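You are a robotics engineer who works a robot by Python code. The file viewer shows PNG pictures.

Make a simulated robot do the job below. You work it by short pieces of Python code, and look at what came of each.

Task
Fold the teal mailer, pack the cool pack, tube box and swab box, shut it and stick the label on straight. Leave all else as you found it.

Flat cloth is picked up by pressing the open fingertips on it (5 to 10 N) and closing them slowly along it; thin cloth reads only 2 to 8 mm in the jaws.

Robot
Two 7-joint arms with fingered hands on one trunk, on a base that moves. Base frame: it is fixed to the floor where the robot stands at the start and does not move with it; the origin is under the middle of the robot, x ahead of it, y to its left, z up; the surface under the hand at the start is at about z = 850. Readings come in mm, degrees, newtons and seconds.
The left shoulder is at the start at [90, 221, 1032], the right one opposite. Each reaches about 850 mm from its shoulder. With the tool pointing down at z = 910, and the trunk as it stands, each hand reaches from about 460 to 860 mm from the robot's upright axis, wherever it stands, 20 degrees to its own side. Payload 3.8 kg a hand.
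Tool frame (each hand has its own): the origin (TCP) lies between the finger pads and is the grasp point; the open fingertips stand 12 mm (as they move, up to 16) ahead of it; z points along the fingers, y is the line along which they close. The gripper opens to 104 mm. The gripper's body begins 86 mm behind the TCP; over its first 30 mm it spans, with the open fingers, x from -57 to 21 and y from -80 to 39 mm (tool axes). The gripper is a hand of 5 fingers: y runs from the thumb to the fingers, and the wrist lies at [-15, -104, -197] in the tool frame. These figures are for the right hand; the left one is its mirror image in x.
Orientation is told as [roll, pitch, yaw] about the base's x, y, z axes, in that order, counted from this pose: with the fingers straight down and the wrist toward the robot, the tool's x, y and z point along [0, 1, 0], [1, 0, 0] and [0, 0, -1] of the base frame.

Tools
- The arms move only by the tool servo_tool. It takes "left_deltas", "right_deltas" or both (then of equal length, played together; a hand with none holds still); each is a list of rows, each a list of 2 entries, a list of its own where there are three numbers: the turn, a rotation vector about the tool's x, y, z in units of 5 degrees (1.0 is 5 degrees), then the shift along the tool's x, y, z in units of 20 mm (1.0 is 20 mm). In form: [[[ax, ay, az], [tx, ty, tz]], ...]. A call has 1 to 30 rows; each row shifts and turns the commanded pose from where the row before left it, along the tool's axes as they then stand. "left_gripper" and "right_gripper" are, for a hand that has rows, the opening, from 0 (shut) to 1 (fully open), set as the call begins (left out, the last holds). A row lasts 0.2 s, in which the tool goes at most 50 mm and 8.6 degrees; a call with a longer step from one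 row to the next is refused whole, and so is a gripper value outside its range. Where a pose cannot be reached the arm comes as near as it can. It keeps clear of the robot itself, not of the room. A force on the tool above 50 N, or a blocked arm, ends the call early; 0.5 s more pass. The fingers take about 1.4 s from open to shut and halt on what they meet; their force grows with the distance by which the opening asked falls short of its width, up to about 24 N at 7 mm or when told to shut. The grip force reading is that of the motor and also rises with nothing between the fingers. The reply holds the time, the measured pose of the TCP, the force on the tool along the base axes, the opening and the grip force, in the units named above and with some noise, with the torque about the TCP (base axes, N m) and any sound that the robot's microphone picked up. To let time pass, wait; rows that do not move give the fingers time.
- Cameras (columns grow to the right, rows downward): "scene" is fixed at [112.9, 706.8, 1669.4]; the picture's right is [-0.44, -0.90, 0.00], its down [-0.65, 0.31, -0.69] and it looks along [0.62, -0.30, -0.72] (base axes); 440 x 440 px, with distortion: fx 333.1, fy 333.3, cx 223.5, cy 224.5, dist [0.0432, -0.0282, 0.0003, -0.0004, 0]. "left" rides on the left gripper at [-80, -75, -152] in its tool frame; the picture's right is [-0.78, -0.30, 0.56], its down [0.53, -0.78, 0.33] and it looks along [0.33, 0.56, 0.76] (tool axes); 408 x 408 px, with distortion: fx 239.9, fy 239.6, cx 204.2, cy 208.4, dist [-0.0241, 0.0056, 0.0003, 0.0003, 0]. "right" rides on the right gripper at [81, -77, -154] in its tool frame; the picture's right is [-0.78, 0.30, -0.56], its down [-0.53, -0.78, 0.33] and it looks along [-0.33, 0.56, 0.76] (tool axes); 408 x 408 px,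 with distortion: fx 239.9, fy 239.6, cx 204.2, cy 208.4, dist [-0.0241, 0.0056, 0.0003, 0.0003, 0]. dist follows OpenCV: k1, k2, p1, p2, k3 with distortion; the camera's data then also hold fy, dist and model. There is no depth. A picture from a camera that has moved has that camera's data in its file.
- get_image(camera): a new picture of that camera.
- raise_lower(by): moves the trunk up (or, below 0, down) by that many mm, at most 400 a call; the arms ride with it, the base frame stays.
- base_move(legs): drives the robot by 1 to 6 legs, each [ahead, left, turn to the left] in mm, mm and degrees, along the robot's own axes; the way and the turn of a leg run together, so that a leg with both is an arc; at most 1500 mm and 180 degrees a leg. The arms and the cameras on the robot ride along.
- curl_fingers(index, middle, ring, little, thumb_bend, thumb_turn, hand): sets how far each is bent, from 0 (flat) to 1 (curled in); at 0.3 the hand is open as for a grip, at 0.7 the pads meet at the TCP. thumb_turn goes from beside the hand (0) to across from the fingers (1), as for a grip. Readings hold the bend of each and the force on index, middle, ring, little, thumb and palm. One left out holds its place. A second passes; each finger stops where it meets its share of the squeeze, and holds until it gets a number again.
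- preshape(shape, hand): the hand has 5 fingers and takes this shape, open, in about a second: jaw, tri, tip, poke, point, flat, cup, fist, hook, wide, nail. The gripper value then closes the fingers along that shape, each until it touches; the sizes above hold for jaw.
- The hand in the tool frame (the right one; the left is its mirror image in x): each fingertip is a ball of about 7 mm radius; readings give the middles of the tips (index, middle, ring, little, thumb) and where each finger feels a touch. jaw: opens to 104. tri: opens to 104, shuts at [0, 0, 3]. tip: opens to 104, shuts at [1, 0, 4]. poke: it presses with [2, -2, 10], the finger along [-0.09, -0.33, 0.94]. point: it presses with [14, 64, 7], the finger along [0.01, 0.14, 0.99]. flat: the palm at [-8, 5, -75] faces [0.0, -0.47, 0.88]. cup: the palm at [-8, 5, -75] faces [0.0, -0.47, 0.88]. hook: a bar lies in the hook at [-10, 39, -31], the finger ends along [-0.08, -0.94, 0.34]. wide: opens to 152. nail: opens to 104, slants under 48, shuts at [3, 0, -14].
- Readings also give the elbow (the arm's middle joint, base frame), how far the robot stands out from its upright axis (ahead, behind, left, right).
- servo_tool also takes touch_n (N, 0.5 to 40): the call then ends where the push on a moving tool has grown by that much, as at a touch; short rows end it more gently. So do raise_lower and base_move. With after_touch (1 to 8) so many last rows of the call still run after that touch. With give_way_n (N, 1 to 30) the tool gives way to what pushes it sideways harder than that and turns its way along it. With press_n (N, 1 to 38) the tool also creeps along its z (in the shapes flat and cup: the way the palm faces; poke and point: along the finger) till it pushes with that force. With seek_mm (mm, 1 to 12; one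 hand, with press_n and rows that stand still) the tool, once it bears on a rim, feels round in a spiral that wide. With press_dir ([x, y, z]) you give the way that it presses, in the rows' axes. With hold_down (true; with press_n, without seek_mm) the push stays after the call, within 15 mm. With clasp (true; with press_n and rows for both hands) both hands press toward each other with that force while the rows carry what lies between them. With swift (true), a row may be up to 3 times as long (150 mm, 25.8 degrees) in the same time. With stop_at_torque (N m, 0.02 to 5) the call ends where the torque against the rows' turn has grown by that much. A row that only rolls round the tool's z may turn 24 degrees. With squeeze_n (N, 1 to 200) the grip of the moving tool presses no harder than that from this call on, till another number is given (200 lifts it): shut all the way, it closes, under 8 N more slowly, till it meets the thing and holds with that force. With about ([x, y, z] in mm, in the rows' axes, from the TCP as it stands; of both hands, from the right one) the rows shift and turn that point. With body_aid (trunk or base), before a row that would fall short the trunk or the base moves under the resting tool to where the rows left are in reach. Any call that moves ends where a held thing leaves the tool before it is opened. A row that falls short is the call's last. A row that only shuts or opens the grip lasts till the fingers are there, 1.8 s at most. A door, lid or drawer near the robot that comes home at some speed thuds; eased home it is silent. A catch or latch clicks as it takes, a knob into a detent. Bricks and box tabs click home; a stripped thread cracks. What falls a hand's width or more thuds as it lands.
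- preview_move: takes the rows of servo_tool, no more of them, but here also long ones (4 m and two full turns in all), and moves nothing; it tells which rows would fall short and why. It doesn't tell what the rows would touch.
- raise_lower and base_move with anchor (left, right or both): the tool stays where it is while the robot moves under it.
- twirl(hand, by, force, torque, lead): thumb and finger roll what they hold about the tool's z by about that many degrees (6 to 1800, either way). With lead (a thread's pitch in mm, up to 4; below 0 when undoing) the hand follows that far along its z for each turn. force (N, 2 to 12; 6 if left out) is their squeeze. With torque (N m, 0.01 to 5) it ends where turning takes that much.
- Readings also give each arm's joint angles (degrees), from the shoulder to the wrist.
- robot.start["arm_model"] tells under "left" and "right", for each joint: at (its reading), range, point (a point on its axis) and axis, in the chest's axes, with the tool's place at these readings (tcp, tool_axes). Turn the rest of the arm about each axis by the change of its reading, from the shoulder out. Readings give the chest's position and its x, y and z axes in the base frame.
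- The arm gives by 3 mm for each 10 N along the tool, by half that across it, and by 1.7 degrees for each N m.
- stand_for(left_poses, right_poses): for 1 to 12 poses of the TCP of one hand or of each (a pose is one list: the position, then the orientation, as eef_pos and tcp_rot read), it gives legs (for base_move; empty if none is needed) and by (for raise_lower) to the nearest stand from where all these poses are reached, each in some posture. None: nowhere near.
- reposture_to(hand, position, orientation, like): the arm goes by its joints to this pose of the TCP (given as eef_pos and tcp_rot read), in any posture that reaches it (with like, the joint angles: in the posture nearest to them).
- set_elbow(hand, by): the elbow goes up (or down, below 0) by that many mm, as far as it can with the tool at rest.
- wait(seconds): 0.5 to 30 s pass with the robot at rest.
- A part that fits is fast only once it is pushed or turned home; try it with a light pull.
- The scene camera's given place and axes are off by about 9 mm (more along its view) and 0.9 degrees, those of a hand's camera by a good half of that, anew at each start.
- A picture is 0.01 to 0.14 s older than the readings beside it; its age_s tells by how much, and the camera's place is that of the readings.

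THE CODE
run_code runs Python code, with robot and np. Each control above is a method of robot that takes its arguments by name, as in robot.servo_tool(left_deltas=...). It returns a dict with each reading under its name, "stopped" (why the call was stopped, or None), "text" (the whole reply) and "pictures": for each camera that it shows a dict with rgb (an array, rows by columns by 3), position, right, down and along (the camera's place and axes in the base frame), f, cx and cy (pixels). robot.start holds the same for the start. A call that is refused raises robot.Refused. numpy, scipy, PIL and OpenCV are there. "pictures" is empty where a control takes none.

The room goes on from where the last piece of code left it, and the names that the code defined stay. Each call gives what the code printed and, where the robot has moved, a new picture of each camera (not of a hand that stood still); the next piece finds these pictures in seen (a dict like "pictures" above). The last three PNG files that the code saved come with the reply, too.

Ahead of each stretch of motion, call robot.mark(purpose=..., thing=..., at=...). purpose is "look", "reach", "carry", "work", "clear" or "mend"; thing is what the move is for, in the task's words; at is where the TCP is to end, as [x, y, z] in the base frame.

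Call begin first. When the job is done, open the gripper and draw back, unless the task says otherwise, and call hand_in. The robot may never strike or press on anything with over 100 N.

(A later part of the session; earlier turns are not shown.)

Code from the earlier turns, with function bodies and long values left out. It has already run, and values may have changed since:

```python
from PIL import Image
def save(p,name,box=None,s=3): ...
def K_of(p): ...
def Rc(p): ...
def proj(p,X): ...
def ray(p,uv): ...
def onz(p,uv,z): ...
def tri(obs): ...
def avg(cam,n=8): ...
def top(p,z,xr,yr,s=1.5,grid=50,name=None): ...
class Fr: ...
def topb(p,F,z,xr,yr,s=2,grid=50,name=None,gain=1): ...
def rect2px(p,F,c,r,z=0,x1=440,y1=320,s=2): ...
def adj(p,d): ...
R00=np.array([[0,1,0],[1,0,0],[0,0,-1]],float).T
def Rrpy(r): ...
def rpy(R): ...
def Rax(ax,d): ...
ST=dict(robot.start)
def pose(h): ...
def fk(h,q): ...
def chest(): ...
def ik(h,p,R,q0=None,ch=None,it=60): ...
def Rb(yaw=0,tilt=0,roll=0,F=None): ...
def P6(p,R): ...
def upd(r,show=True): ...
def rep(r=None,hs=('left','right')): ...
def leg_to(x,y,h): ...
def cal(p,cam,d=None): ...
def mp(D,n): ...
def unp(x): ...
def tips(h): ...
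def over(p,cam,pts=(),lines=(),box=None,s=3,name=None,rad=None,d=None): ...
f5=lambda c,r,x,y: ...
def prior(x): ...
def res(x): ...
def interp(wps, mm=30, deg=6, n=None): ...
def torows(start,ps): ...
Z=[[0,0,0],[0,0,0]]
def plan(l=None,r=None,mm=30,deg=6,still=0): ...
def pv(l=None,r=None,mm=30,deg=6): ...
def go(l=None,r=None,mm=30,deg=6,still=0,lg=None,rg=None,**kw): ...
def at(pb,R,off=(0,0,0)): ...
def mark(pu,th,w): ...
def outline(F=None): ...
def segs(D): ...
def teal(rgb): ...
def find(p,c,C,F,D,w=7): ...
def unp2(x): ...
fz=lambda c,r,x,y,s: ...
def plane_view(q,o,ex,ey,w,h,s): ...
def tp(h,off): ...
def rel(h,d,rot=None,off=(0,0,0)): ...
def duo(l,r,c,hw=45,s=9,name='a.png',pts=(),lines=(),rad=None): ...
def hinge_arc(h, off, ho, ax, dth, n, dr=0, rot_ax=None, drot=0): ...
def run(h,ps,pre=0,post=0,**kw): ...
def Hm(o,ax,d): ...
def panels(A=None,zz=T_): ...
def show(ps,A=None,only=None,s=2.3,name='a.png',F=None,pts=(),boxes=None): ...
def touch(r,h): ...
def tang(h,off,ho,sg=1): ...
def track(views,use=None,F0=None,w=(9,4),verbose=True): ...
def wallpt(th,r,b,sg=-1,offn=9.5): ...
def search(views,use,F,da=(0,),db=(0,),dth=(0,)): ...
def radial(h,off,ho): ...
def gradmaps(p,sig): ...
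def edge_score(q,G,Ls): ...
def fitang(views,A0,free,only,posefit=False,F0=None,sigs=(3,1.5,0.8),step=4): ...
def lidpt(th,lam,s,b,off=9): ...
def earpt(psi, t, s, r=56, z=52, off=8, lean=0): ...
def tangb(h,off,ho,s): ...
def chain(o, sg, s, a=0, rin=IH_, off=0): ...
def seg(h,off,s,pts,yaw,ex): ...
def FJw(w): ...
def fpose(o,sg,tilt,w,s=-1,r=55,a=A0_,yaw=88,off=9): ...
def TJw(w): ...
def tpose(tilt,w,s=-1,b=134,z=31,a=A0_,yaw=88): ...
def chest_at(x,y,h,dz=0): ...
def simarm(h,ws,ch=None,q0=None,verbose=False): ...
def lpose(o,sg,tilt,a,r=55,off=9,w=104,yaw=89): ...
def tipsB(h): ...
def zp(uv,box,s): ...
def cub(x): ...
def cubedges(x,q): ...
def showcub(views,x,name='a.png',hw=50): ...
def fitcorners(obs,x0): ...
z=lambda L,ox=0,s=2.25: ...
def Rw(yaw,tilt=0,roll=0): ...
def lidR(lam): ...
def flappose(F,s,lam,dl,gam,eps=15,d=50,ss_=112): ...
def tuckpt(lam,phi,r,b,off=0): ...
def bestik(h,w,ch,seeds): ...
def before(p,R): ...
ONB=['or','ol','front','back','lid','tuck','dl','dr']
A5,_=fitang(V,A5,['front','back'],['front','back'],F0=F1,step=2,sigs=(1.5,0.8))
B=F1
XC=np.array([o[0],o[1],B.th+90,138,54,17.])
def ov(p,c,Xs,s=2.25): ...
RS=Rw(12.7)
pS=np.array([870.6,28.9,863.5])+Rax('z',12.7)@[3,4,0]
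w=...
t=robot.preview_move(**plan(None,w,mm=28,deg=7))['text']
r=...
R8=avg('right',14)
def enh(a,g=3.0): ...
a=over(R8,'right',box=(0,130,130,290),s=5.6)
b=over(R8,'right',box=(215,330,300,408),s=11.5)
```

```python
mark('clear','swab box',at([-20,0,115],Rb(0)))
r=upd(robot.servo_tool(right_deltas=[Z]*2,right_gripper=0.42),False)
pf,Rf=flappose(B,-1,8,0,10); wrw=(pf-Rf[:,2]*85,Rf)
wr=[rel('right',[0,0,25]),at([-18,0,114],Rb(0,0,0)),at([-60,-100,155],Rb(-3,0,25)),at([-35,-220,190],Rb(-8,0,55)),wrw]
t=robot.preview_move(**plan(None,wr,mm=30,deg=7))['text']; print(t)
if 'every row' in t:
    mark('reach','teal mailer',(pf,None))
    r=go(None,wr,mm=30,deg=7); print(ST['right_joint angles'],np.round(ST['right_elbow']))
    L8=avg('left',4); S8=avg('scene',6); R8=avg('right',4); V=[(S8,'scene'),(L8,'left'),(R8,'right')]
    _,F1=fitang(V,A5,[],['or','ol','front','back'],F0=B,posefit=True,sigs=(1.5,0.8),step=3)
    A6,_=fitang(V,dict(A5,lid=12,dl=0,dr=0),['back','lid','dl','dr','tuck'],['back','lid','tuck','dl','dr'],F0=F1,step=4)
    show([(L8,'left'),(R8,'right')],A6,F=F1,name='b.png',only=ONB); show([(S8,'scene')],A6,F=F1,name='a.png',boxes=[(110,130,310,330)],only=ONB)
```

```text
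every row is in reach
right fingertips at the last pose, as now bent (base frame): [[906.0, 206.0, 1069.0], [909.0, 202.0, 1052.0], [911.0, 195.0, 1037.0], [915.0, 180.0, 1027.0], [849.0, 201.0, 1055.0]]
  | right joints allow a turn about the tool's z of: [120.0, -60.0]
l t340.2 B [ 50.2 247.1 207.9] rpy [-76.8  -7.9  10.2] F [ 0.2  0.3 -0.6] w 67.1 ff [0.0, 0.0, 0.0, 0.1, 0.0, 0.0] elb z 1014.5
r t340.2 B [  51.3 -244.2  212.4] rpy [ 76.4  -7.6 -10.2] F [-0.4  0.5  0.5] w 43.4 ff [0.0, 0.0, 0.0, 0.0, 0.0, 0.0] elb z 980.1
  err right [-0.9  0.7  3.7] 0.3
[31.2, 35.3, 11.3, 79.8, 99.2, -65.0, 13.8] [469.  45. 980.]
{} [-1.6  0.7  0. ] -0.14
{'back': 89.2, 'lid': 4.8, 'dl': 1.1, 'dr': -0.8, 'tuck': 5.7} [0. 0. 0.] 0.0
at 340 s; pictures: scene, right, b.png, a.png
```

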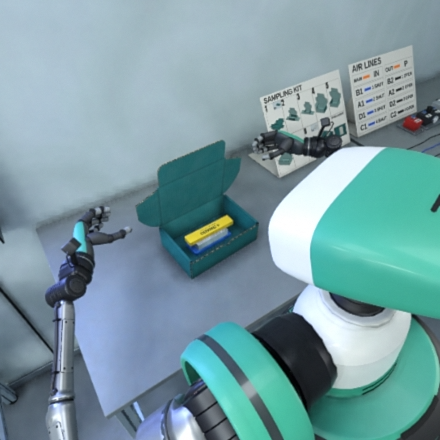

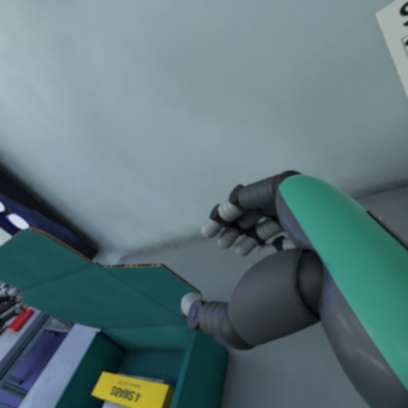

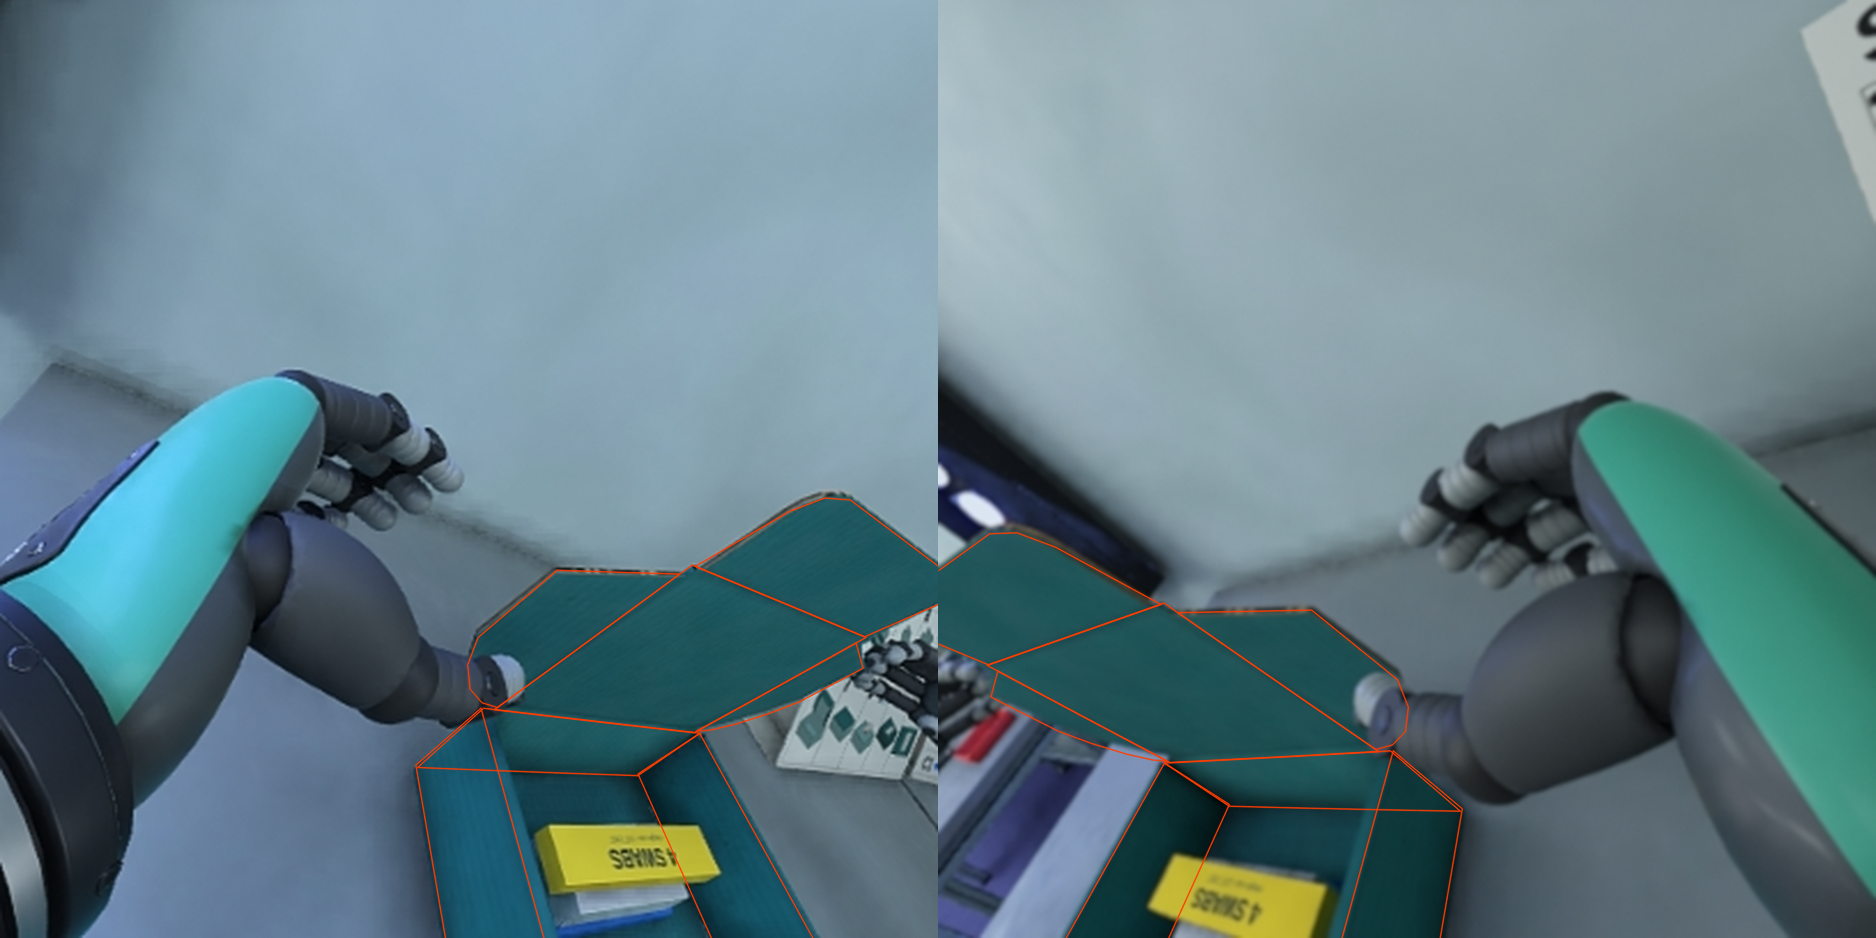

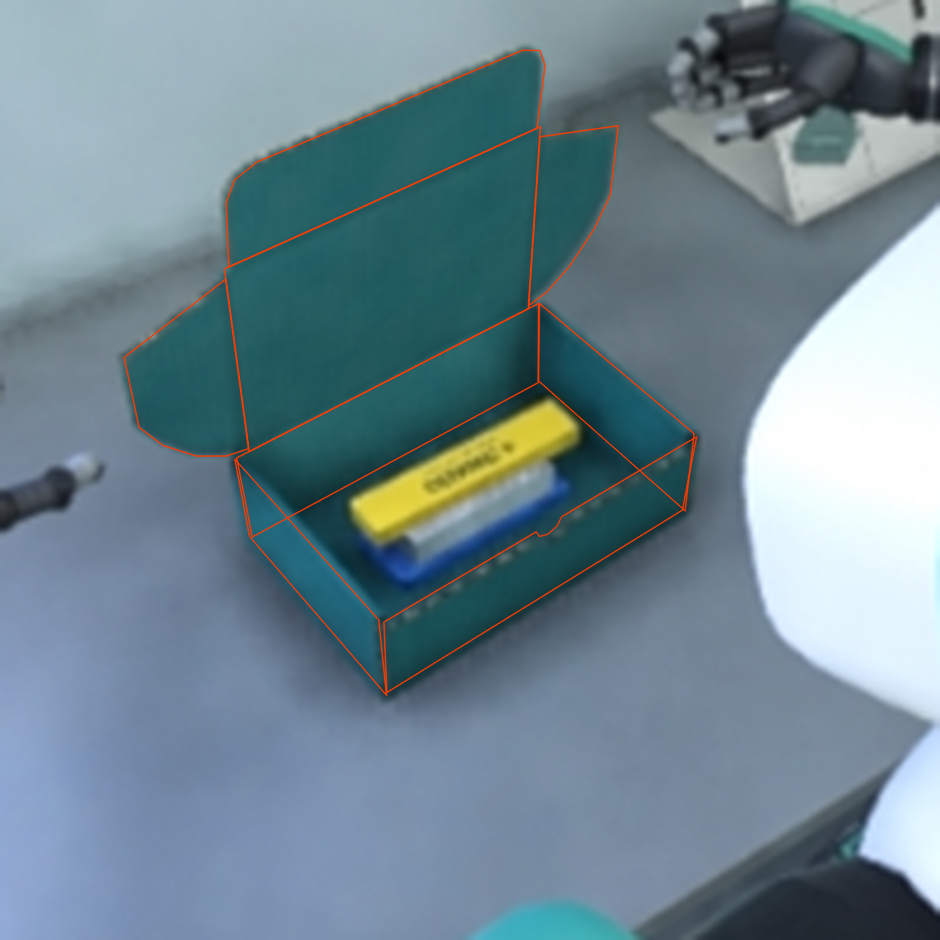

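```python
B=F1; HG=np.array([83.5,0,78.])
def tuckpose(s,lam,phi,lead=0,r=44,b=95,eps=15,back=0):
    R=B.R@lidR(lam+phi+lead)@Rax('x',-s*(90-eps))@R00
    return (B.w(tuckpt(lam,phi,r,s*b))-R[:,2]*back,R)
def both(f): return f(1),f(-1)
Ta=both(lambda s:[tuckpose(s,4.5,4,back=75),tuckpose(s,4.5,4)])
Tf=both(lambda s:[tuckpose(s,5,ph,lead=min(8,ph/2)) for ph in (10,20,35,50,65,80,95,108)])
for h,i in (('left',0),('right',1)):
    print(h); simarm(h,Ta[i]+Tf[i][1::2],verbose=True)
pv(Ta[0]+Tf[0],Ta[1]+Tf[1],mm=30,deg=7)
```

```text
left
[ 48.  46. -27. 102.  90. -37.  48.] 0.1 elb [-311.  507.  187.] wr [-47. 362. 320.]
[ 52.  39. -37. 102.  75. -32.  59.] 0.1 elb [-287.  476.  179.] wr [-44. 290. 301.]
[ 44.  39. -36. 103.  98. -15.  14.] 0.0 elb [-309.  478.  157.] wr [-57. 290. 251.]
[ 28.  12. -11.  97. 119. -39. -53.] 0.0 elb [-346.  365.   73.] wr [-46. 290. 186.]
[ 31.   2.  -3.  80. 128. -67. -92.] 0.0 elb [-329.  315.   78.] wr [ -5. 290. 134.]
[  44.    0.   -1.   56.  130.  -93. -122.] 0.2 elb [-277.  306.  117.] wr [ 52. 290. 111.]
right
[ 45.  35.   1.  82.  98. -69.  23.] 0.0 elb [-330. -303.  163.] wr [ -47. -362.  320.]
[ 42.  31.  -4.  90.  92. -61.  28.] 0.2 elb [-332. -282.  141.] wr [ -44. -289.  301.]
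[ 34.  23.   4.  91. 101. -57.  -4.] 0.2 elb [-350. -249.  106.] wr [ -57. -289.  250.]
[ 33.  11.  12.  84. 115. -68. -45.] 0.0 elb [-347. -198.   87.] wr [ -46. -289.  185.]
[ 40.   7.  17.  66. 124. -90. -81.] 0.0 elb [-314. -177.  106.] wr [  -5. -289.  134.]
[  57.   11.   10.   32.  129. -114. -117.] 0.1 elb [-259. -198.  173.] wr [  52. -289.  111.]
every row is in reach
left fingertips at the last pose, as now bent (base frame): [[757.0, 514.0, 1101.0], [770.0, 522.0, 1110.0], [781.0, 532.0, 1119.0], [786.0, 550.0, 1126.0], [802.0, 527.0, 1034.0]]
right fingertips at the last pose, as now bent (base frame): [[801.0, 341.0, 1089.0], [816.0, 340.0, 1098.0], [831.0, 335.0, 1106.0], [841.0, 322.0, 1114.0], [836.0, 347.0, 1041.0]]
at 340 s; pictures: scene
```

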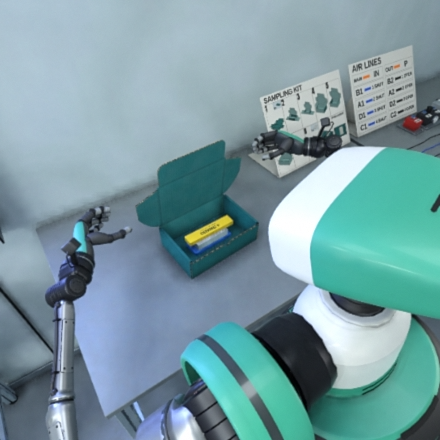

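```python
kw=dict(eps=24,b=92)
Ta=both(lambda s:[tuckpose(s,4.5,4,back=95,**kw),tuckpose(s,4.5,4,back=45,**kw),tuckpose(s,4.5,4,**kw)])
Tf=both(lambda s:[tuckpose(s,5,ph,lead=min(8,ph/2),**kw) for ph in (10,20,35,50,65,80,95,108)])
print(simarm('left',Ta[0]+Tf[0]),simarm('right',Ta[1]+Tf[1]))
mark('reach','teal mailer',Ta[1][-1])
r=go(Ta[0],Ta[1],mm=22,deg=6,lg=0.32,rg=0.32)
L8=avg('left',2); R8=avg('right',2); S8=avg('scene',2)
show([(L8,'left'),(R8,'right')],A6,name='b.png',only=ONB)
```

```text
[(0, 40, 4), (0, 40, 4), (0, 40, 4), (0, 37, 4), (0, 35, 4), (0, 36, 4), (0, 39, 4), (0, 46, 4), (0, 55, 4), (0, 50, 6), (0, 37, 6)] [(0, 43, 6), (0, 48, 6), (0, 51, 4), (0, 48, 4), (0, 46, 4), (0, 44, 2), (0, 36, 2), (0, 31, 2), (0, 28, 2), (0, 21, 6), (0, 8, 6)]
  | left joints allow a turn about the tool's z of: [20.0, -150.0]
  | right joints allow a turn about the tool's z of: [120.0, -90.0]
l t342.9 B [ 65.9  91.4 280.9] rpy [-66.   -8.5  -0.1] F [ 0.7  0.1 -0.3] w 32.4 ff [0.0, 0.0, 0.1, 0.1, 0.0, 0.1] elb z 1037.4
r t342.9 B [ 66.3 -89.7 277.1] rpy [66.  -8.7  0. ] F [-0.   0.4 -0.1] w 34.0 ff [0.0, 0.0, 0.0, 0.0, 0.0, 0.0] elb z 1004.4
  err left [ 1.4 -0.6  0.5] 0.1
  err right [ 1.8  2.3 -3.3] 0.2
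at 343 s; pictures: scene, right, left, b.png
```

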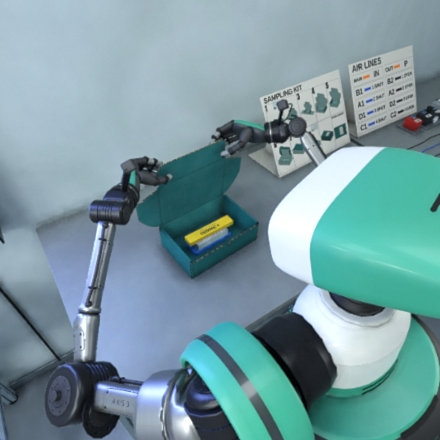

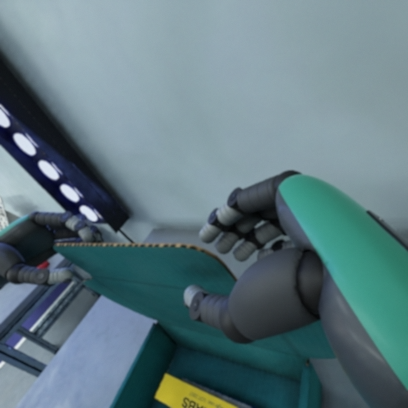

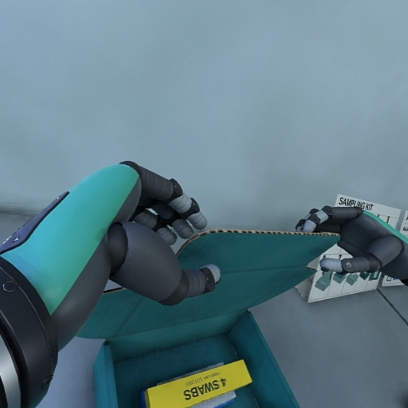

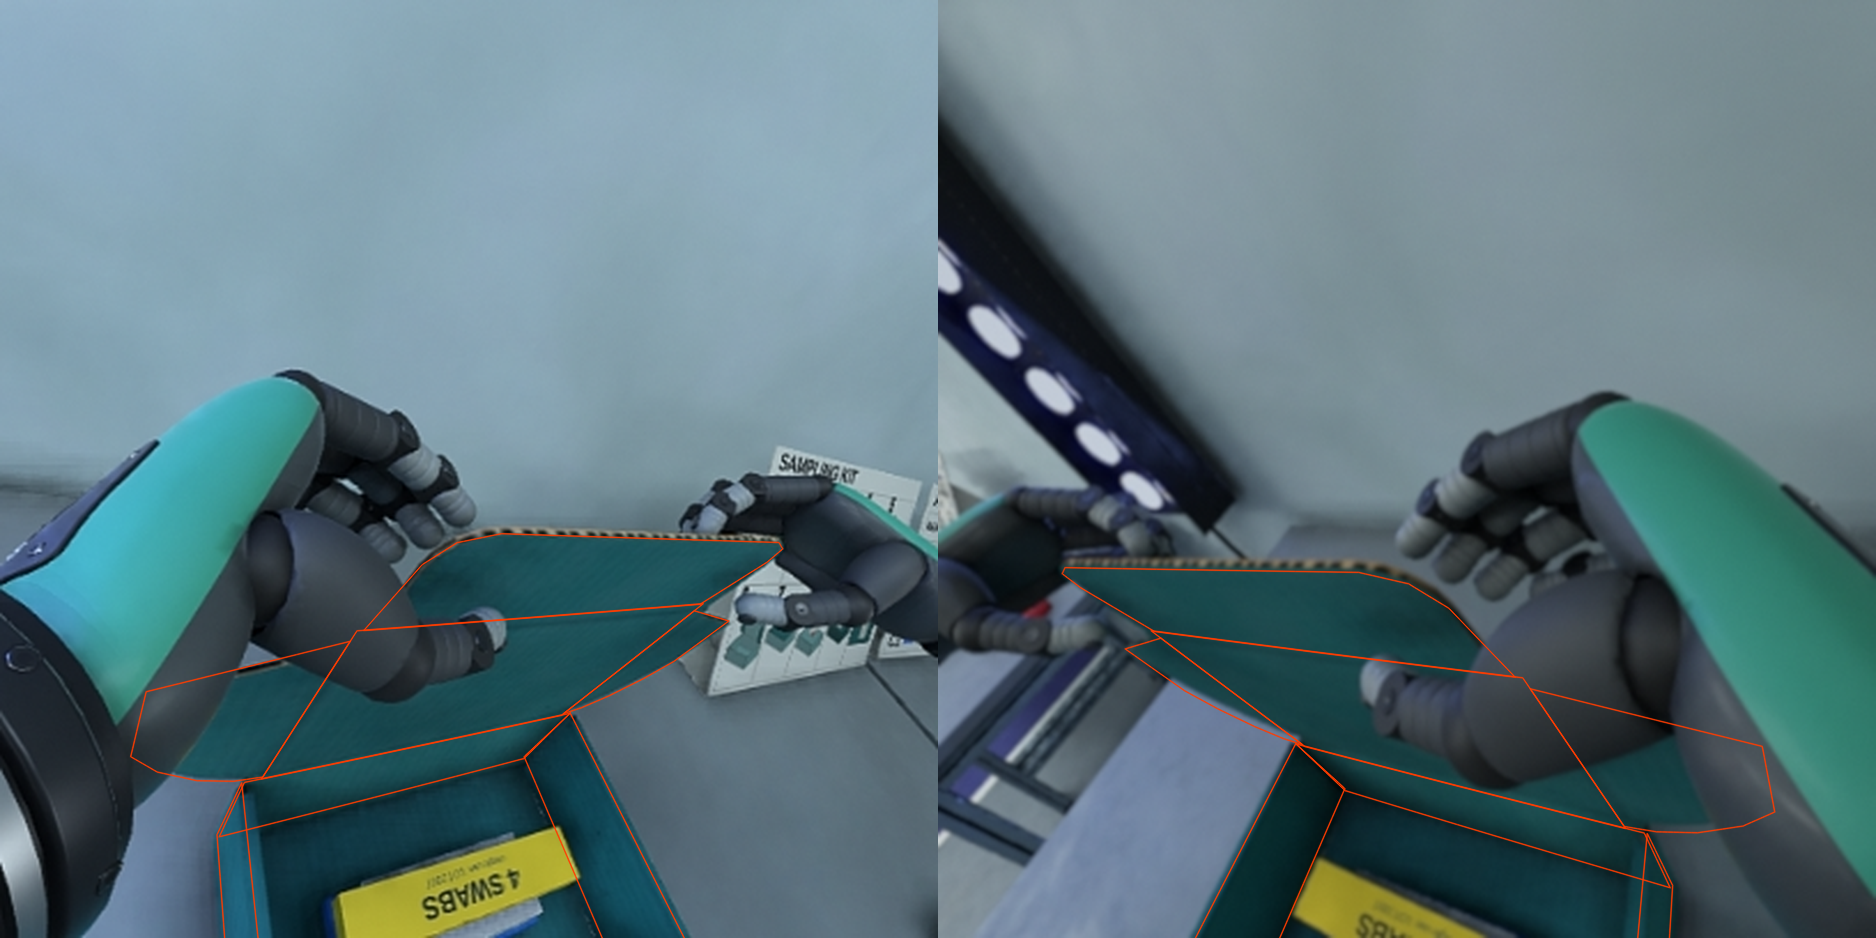

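```python
r=upd(robot.servo_tool(left_deltas=[Z]*2,right_deltas=[Z]*2,left_gripper=0.0,right_gripper=0.0,squeeze_n=16)); print(touch(r,'left'),touch(r,'right'))
P0={h:pose(h) for h in ('left','right')}
cz=tuckpt(4.5,0,0,0)
def rolled(h,d,lead):
    p,R=P0[h]; M=lidR(d); return (B.w(cz+M@(B.l(p)-cz)),B.R@lidR(d+lead)@B.R.T@R)
W1={h:[rolled(h,d,min(7,d/2)) for d in (8,18,30,42,54)] for h in P0}
W2={h:[rolled(h,d,7) for d in (66,78,90,102)] for h in P0}
mark('work','teal mailer',W2['right'][-1])
r=go(W1['left'],W1['right'],mm=10,deg=5); print(touch(r,'left'),touch(r,'right'))
L8=avg('left',1); R8=avg('right',1); S8=avg('scene',2)
show([(S8,'scene'),(L8,'left')],dict(A6,tuck=58),name='b.png',only=ONB,boxes=[(110,130,310,330),(0,0,408,408)])
```

```text
| left_mean force: [0.16, -0.12, -0.04]
  | right_mean force: [0.01, 0.18, 0.04]
  | left joints allow a turn about the tool's z of: [20.0, -150.0]
  | right joints allow a turn about the tool's z of: [120.0, -90.0]
l t345.2 B [ 66.1  91.2 279.2] rpy [-65.9  -8.6  -0.1] F [ 0.2 -0.2  1. ] w 0.0 ff [10.0, 2.8, 2.9, 0.0, 15.1, 0.0] elb z 1036.5
r t345.2 B [ 66.4 -90.  277.2] rpy [66.  -8.8  0.1] F [0.5 0.5 0.2] w 0.9 ff [6.0, 4.8, 3.0, 0.0, 13.6, 0.0] elb z 1004.4
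['left_touch: [[-6.2, -1.3, 4.1], [10.7, -3.5, 2.7], [28.5, -4.0, 0.2], -, [-1.5, -4.6, 2.9]]'] ['right_touch: [[5.4, 0.3, 2.9], [-11.4, -0.5, 3.7], [-26.6, -2.7, -0.5], -, [-0.1, -3.5, 3.3]]']
  | left joints allow a turn about the tool's z of: [270.0, -20.0]
  | right joints allow a turn about the tool's z of: [40.0, -130.0]
l t348.4 B [ 34.   91.5 259.4] rpy [-65.5 -69.1  -0.2] F [-0.7  0.1  0.1] w 0.0 ff [15.1, 1.1, 0.0, 0.0, 16.7, 0.0] elb z 1042.6
r t348.4 B [ 33.  -91.3 258. ] rpy [ 65.8 -69.4   0.1] F [-0.3 -0.6  1.4] w 1.2 ff [11.0, 4.2, 0.0, 0.1, 14.4, 0.0] elb z 928.4
  err left [0.1 0.3 1.6] 0.6
  err right [-2.7 -1.3  1.2] 0.4
['left_touch: [[-8.4, 2.4, 3.9], [8.3, -3.9, 1.8], -, -, [-2.0, -3.4, 3.2]]'] ['right_touch: [[6.6, 5.7, 2.3], [-8.2, -2.1, 2.0], -, -, [-0.1, -2.1, 2.4]]']
at 348 s; pictures: scene, right, left, b.png
```

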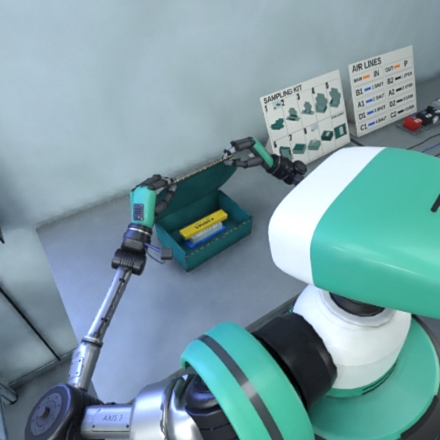

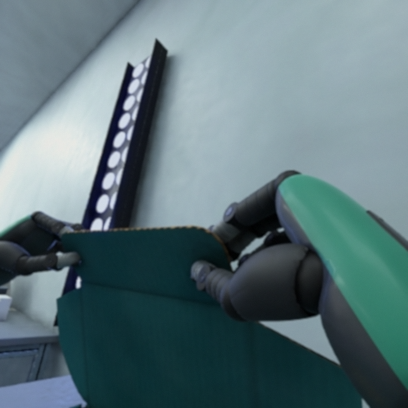

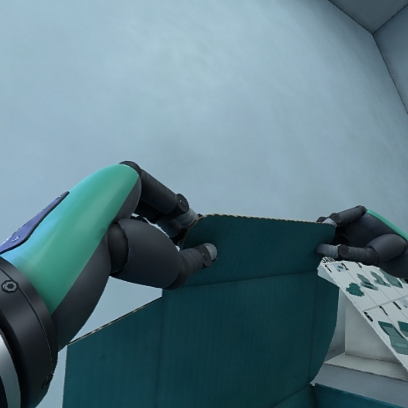

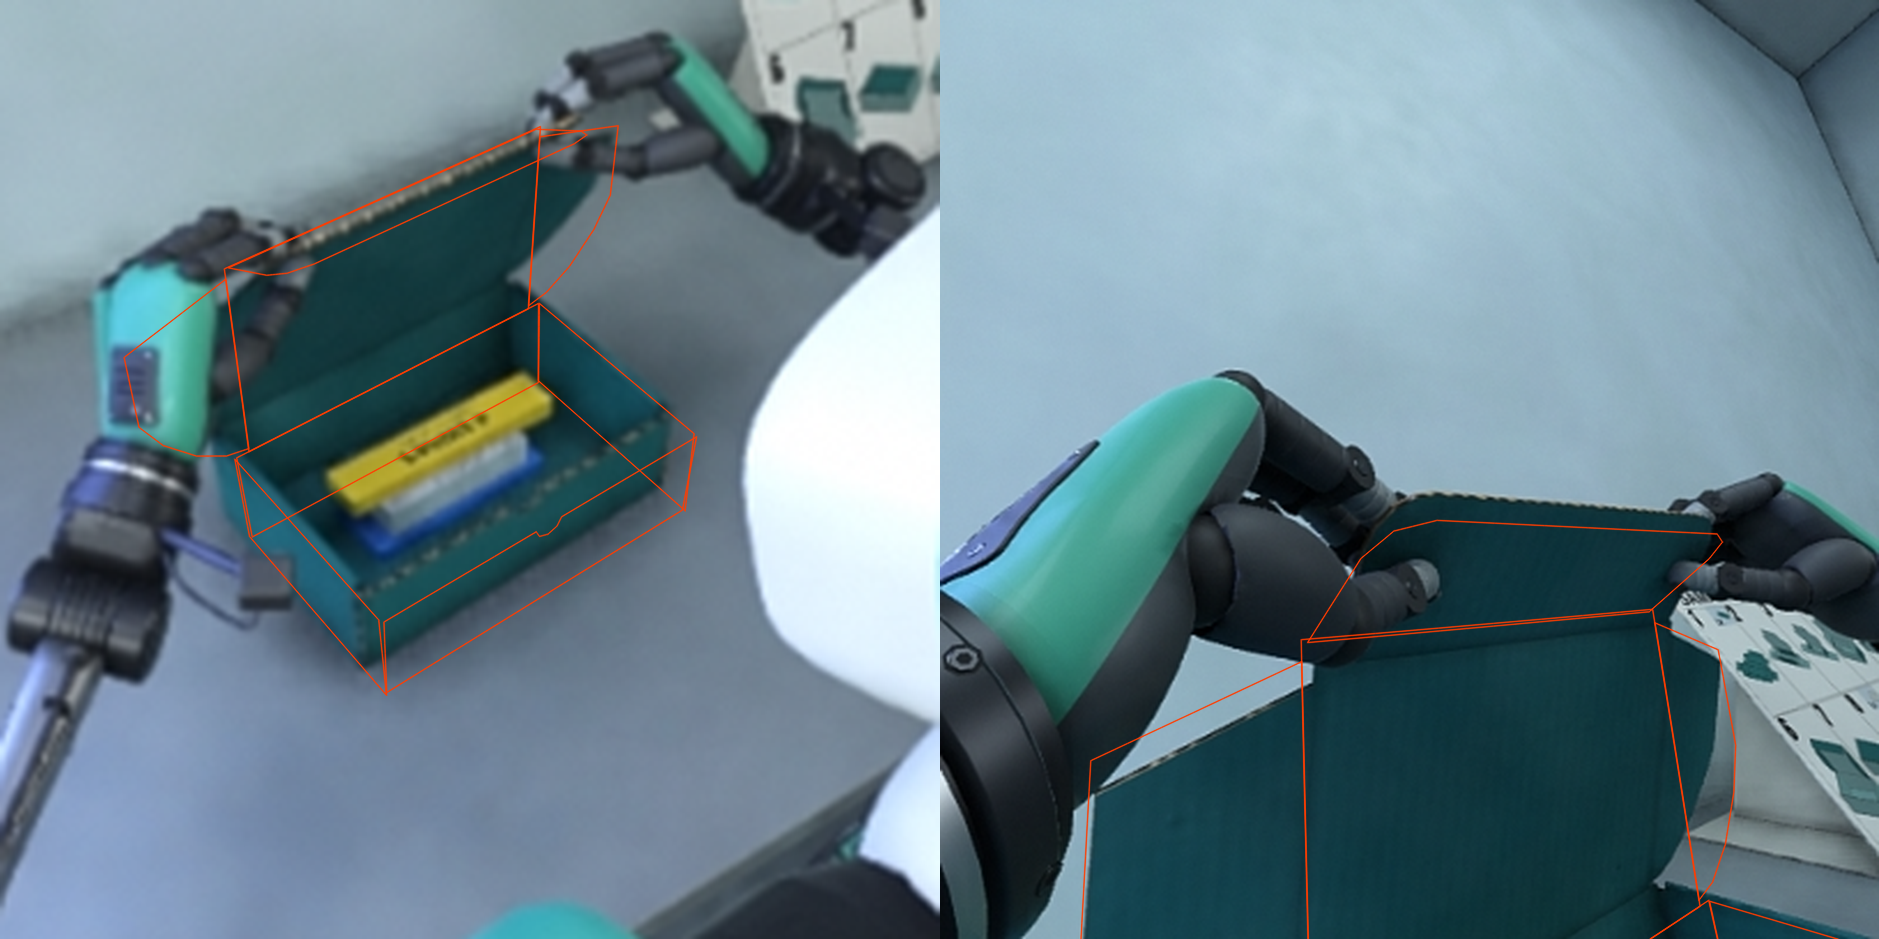

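```python
L8=avg('left',3); R8=avg('right',3); S8=avg('scene',5); V=[(S8,'scene'),(L8,'left'),(R8,'right')]
A6=dict(A6,front=83,back=87)
_,F1=fitang(V[:2],A6,[],['or','ol','front','back'],F0=Fr(*B.w([24,3,0])[:2],B.th,850),posefit=True,sigs=(2.5,1.5,0.8),step=3)
A7,_=fitang(V,dict(A6,lid=19,tuck=32),['lid','tuck','dl','dr'],['lid','tuck','dl','dr'],F0=F1,step=5)
show([(S8,'scene'),(L8,'left')],A7,F=F1,name='b.png',only=ONB,boxes=[(110,130,310,330),(0,0,408,408)])
B=F1; rep()
```

```text
{} [ 1.5 -3.6  0. ] 0.38
{'lid': 21.5, 'tuck': 26.3, 'dl': -0.7, 'dr': -2.0} [0. 0. 0.] 0.0
l t348.4 B [  9.   92.1 259.4] rpy [-65.5 -69.1  -0.6] F [-0.7  0.1  0.1] w 0.0 ff [15.1, 1.1, 0.0, 0.0, 16.7, 0.0] elb z 1042.6
r t348.4 B [  6.8 -90.7 258. ] rpy [ 65.8 -69.4  -0.3] F [-0.4 -0.6  1.4] w 1.2 ff [11.0, 4.2, 0.0, 0.1, 14.4, 0.0] elb z 928.4
at 348 s; pictures: b.png
```

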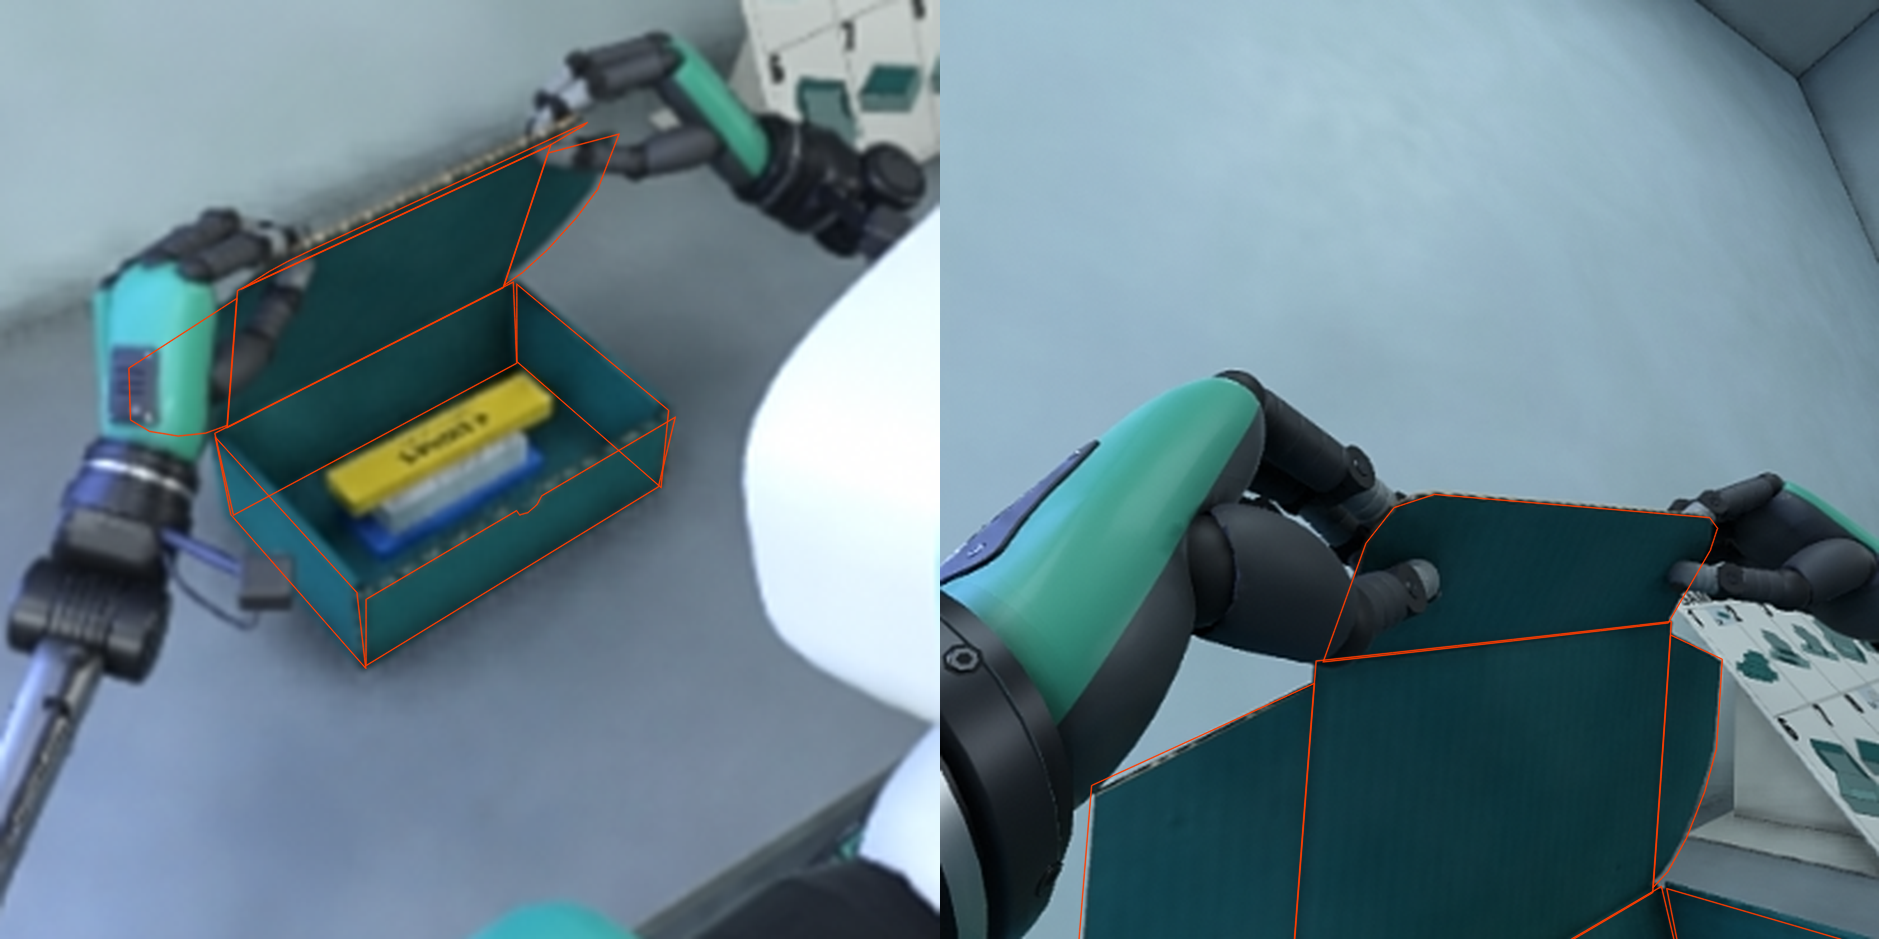

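```python
HG=np.array([85.,0,78])
seq=[(13,27,24,24),(8,30,24,24),(7,42,22,26),(6,56,20,28),(5,70,17,31),(4,84,14,34),(3,96,12,37),(3,108,10,40)]
def tp2(s,lam,phi,lead,eps):
    b=abs(B.l(pose('left' if s>0 else 'right')[0])[1])
    return tuckpose(s,lam,phi,lead=lead,r=40.7,b=b,eps=eps)
W=both(lambda s:[tp2(s,*x) for x in seq])
for x in seq:
    p=tuckpt(x[0],x[1],40.7,0)-HG; print(x,np.round(p+HG),round(np.degrees(np.arctan2(-p[0],p[2])),1))
simarm('right',W[1],verbose=True); print(simarm('left',W[0]))
pv(W[0],W[1],mm=10,deg=5)
```

```text
(13, 27, 24, 24) [ 23.   0. 264.] 18.4
(8, 30, 24, 24) [ 38.   0. 268.] 14.0
(7, 42, 22, 26) [ 35.   0. 263.] 15.2
(6, 56, 20, 28) [ 32.   0. 256.] 16.5
(5, 70, 17, 31) [ 32.   0. 247.] 17.4
(4, 84, 14, 34) [ 33.   0. 238.] 17.9
(3, 96, 12, 37) [ 36.   0. 231.] 17.6
(3, 108, 10, 40) [ 39.   0. 223.] 17.8
[ 31.  15.   8.  89. 114. -58. -48.] 0.0 elb [-384. -208.   85.] wr [ -82. -277.  200.]
[ 34.  15.   7.  86. 113. -57. -46.] 0.0 elb [-372. -212.   93.] wr [ -70. -277.  207.]
[ 33.  12.  10.  84. 116. -61. -58.] 0.0 elb [-372. -195.   88.] wr [ -68. -275.  188.]
[ 34.   8.  13.  80. 120. -67. -74.] 0.1 elb [-367. -177.   87.] wr [ -61. -272.  163.]
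[ 35.   5.  15.  76. 123. -73. -87.] 0.1 elb [-361. -163.   87.] wr [ -53. -268.  140.]
[  37.    2.   18.   69.  125.  -80. -100.] 0.1 elb [-351. -153.   93.] wr [ -41. -263.  116.]
[  40.    1.   19.   60.  128.  -87. -113.] 0.1 elb [-337. -149.  104.] wr [ -26. -257.   95.]
[  46.    2.   21.   48.  129.  -97. -126.] 0.0 elb [-316. -152.  123.] wr [  -6. -251.   74.]
[(0, 43, 4), (0, 45, 4), (0, 47, 4), (0, 52, 4), (0, 56, 4), (0, 58, 2), (0, 53, 6), (0, 41, 6)]
every row is in reach
left fingertips at the last pose, as now bent (base frame): [[810.0, 520.0, 1077.0], [820.0, 535.0, 1078.0], [826.0, 551.0, 1082.0], [825.0, 570.0, 1086.0], [816.0, 525.0, 1065.0]]
right fingertips at the last pose, as now bent (base frame): [[850.0, 357.0, 1078.0], [864.0, 349.0, 1079.0], [878.0, 338.0, 1081.0], [884.0, 321.0, 1087.0], [859.0, 355.0, 1067.0]]
at 348 s; pictures: scene
```

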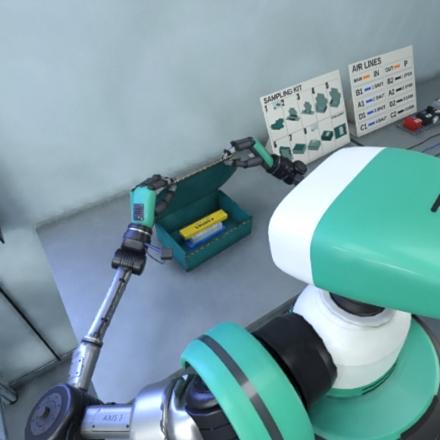

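```python
seq=[(13,27,24,24),(8,30,24,24),(7,42,22,24),(6,56,20,25),(6,70,16,26),(6,84,11,27),(6,96,6,28),(6,108,2,29)]
W=both(lambda s:[tp2(s,*x) for x in seq])
print(simarm('right',W[1]),simarm('left',W[0]))
print([np.round(B.l(w[0]+w[1]@[81,-77,-154])).tolist() for w in W[1][-3:]])
t=robot.preview_move(**plan(W[0],W[1],mm=10,deg=5))['text']; print(t[:200])
if 'every row' in t:
    mark('work','teal mailer',W[1][-1])
    r=go(W[0],W[1],mm=9,deg=5,still=2); print(touch(r,'left'),touch(r,'right'))
    L8=avg('left',2); R8=avg('right',2); S8=avg('scene',3); V=[(S8,'scene'),(L8,'left'),(R8,'right')]
    show([(S8,'scene'),(L8,'left')],dict(A7,lid=9,tuck=108),name='b.png',only=ONB,boxes=[(110,130,310,330),(0,0,408,408)])
```

```text
[(0, 37, 2), (0, 38, 2), (0, 34, 2), (0, 31, 2), (0, 29, 2), (0, 28, 2), (0, 23, 6), (0, 14, 6)] [(0, 43, 4), (0, 45, 4), (0, 49, 4), (0, 54, 4), (0, 60, 4), (0, 57, 6), (0, 50, 6), (0, 42, 6)]
[[-97.0, -191.0, 134.0], [-84.0, -189.0, 110.0], [-66.0, -186.0, 87.0]]
every row is in reach
left fingertips at the last pose, as now bent (base frame): [[801.0, 518.0, 1074.0], [814.0, 531.0, 1075.0], [823.0, 546.0, 1079.0], [826.0, 564.0, 1085.0], [807.0, 524.0, 1062.0
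  | left_mean force: [-0.45, -1.72, 1.71]
  | right_mean force: [-0.25, 1.61, -0.03]
  | left joints allow a turn about the tool's z of: [160.0, -100.0]
  | right joints allow a turn about the tool's z of: [140.0, -50.0]
l t352.0 B [ 31.   91.6 219.6] rpy [119.2 -64.  179.6] F [-0.6 -2.5  2.1] w 0.0 ff [13.7, 2.8, 0.0, 0.1, 15.3, 0.0] elb z 1020.3
r t352.0 B [ 32.5 -89.8 219.6] rpy [-119.4  -63.8 -179.5] F [0.4 2.  0.6] w 0.5 ff [10.7, 3.0, 0.0, 0.0, 14.7, 0.0] elb z 990.0
  err left [-0.1 -0.5 -0.4] 0.2
  err right [ 1.3  0.9 -0.4] 0.3
['left_touch: [[-7.4, 2.9, 3.3], [8.1, -3.4, 2.0], -, -, [1.0, -3.8, 3.1]]'] ['right_touch: [[5.8, 4.4, 2.6], [-8.8, -2.1, 1.4], -, -, [-1.1, -2.8, 2.8]]']
at 352 s; pictures: scene, right, left, b.png
```

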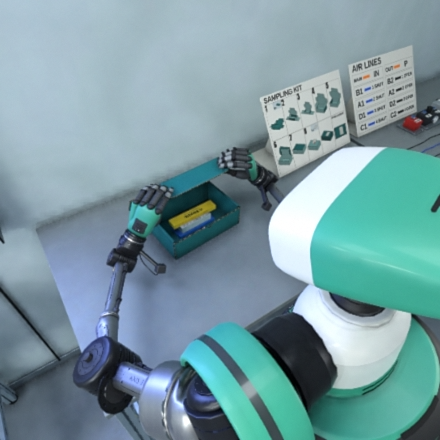

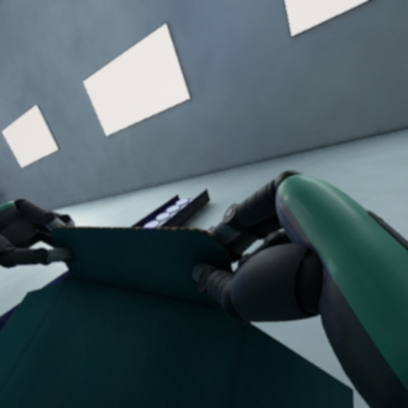

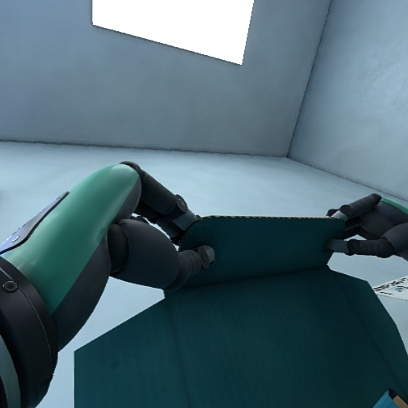

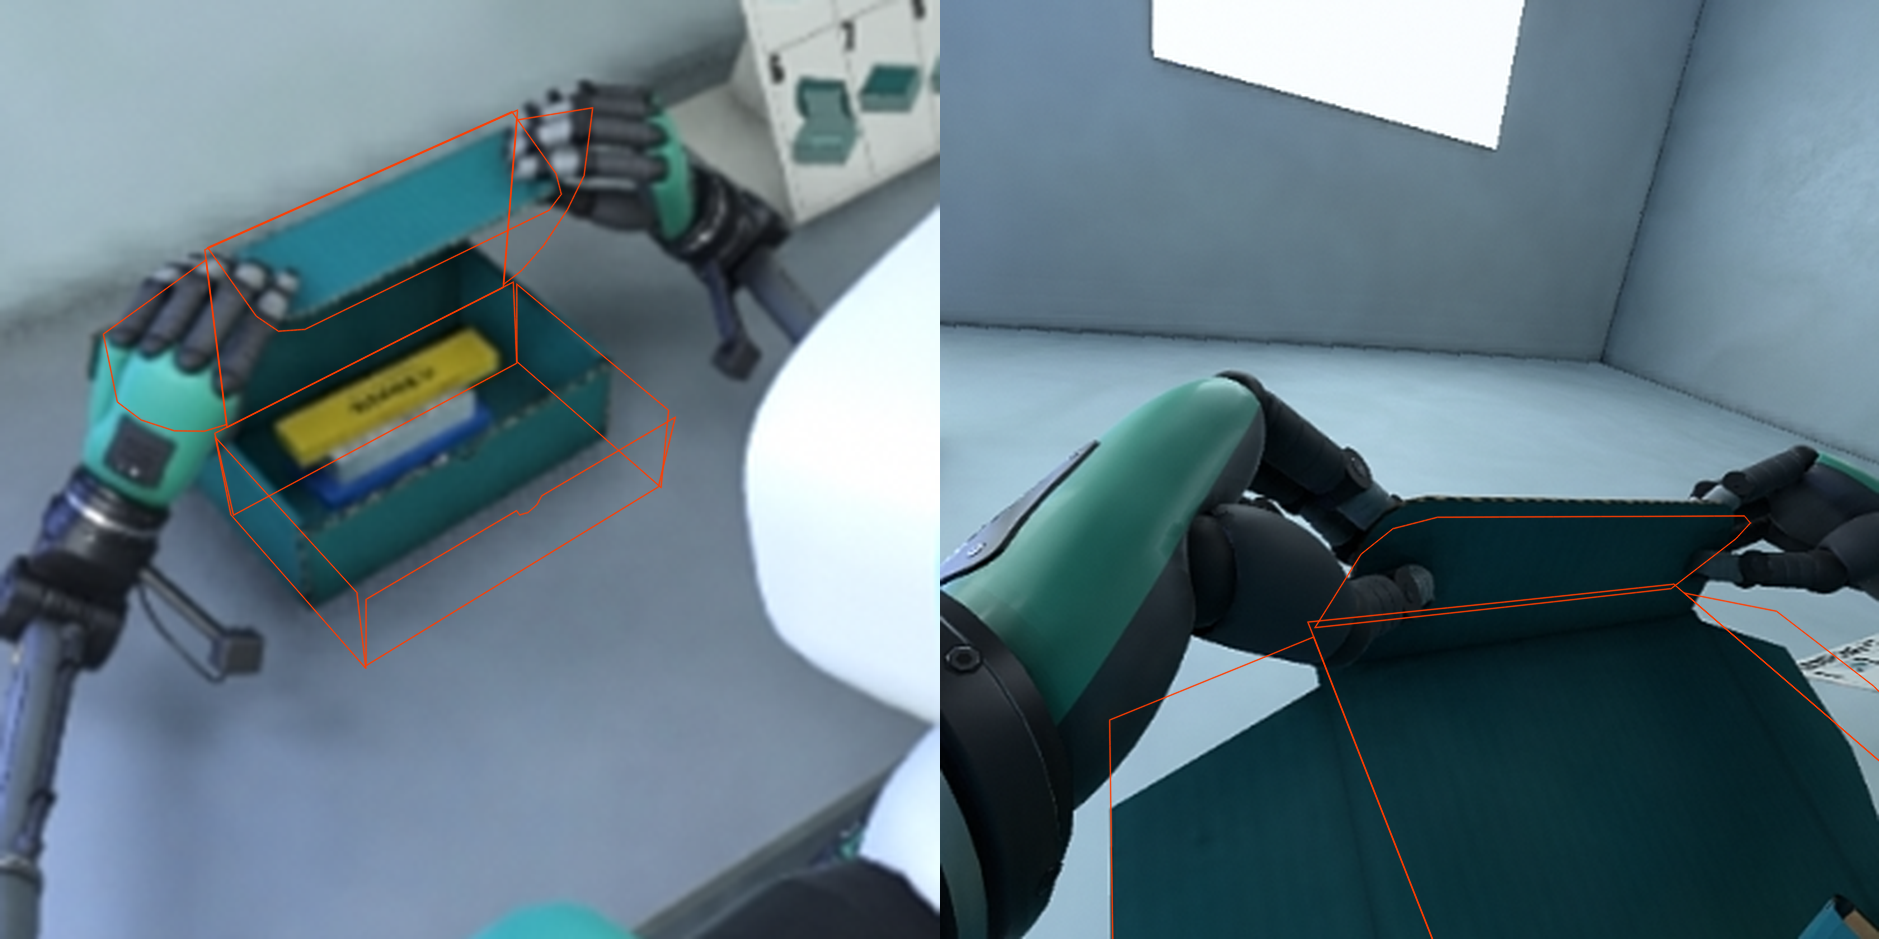

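```python
_,F1=fitang(V[:1],A7,[],['or','ol','front'],F0=Fr(*B.w([62,3,0])[:2],B.th,850),posefit=True,sigs=(2.5,1.5,0.8),step=3)
A7,_=fitang(V,dict(A7,lid=28,tuck=75),['lid','tuck'],['lid','tuck','dl','dr'],F0=F1,step=5)
show([(S8,'scene'),(L8,'left')],A7,F=F1,name='b.png',only=ONB,boxes=[(110,130,310,330),(0,0,408,408)])
print(np.round(B.l(F1.o),1),F1.o,F1.th); B=F1; rep(); print(ST['left_joint angles'],ST['right_joint angles'],ST['left_moment'],ST['right_moment'])
```

```text
{} [-1.  -1.4  0. ] 1.3
{'lid': 30.0, 'tuck': 64.6} [0. 0. 0.] 0.0
[61.   1.6  0. ] [855.74820262 446.48553268 850.        ] 14.387925276471256
l t352.0 B [-27.9  90.7 219.6] rpy [119.2 -64.  178.3] F [-0.6 -2.5  2.1] w 0.0 ff [13.7, 2.8, 0.0, 0.1, 15.3, 0.0] elb z 1020.3
r t352.0 B [-30.6 -90.7 219.6] rpy [-119.4  -63.8  179.2] F [0.4 2.  0.6] w 0.5 ff [10.7, 3.0, 0.0, 0.0, 14.7, 0.0] elb z 990.0
[57.3, 27.7, -64.3, 62.1, 22.8, 72.7, 19.7] [49.6, 7.5, 12.8, 42.4, 132.1, -100.0, -118.4] [-0.06, 0.11, -0.05] [0.0, 0.09, 0.05]
at 352 s; pictures: b.png
```

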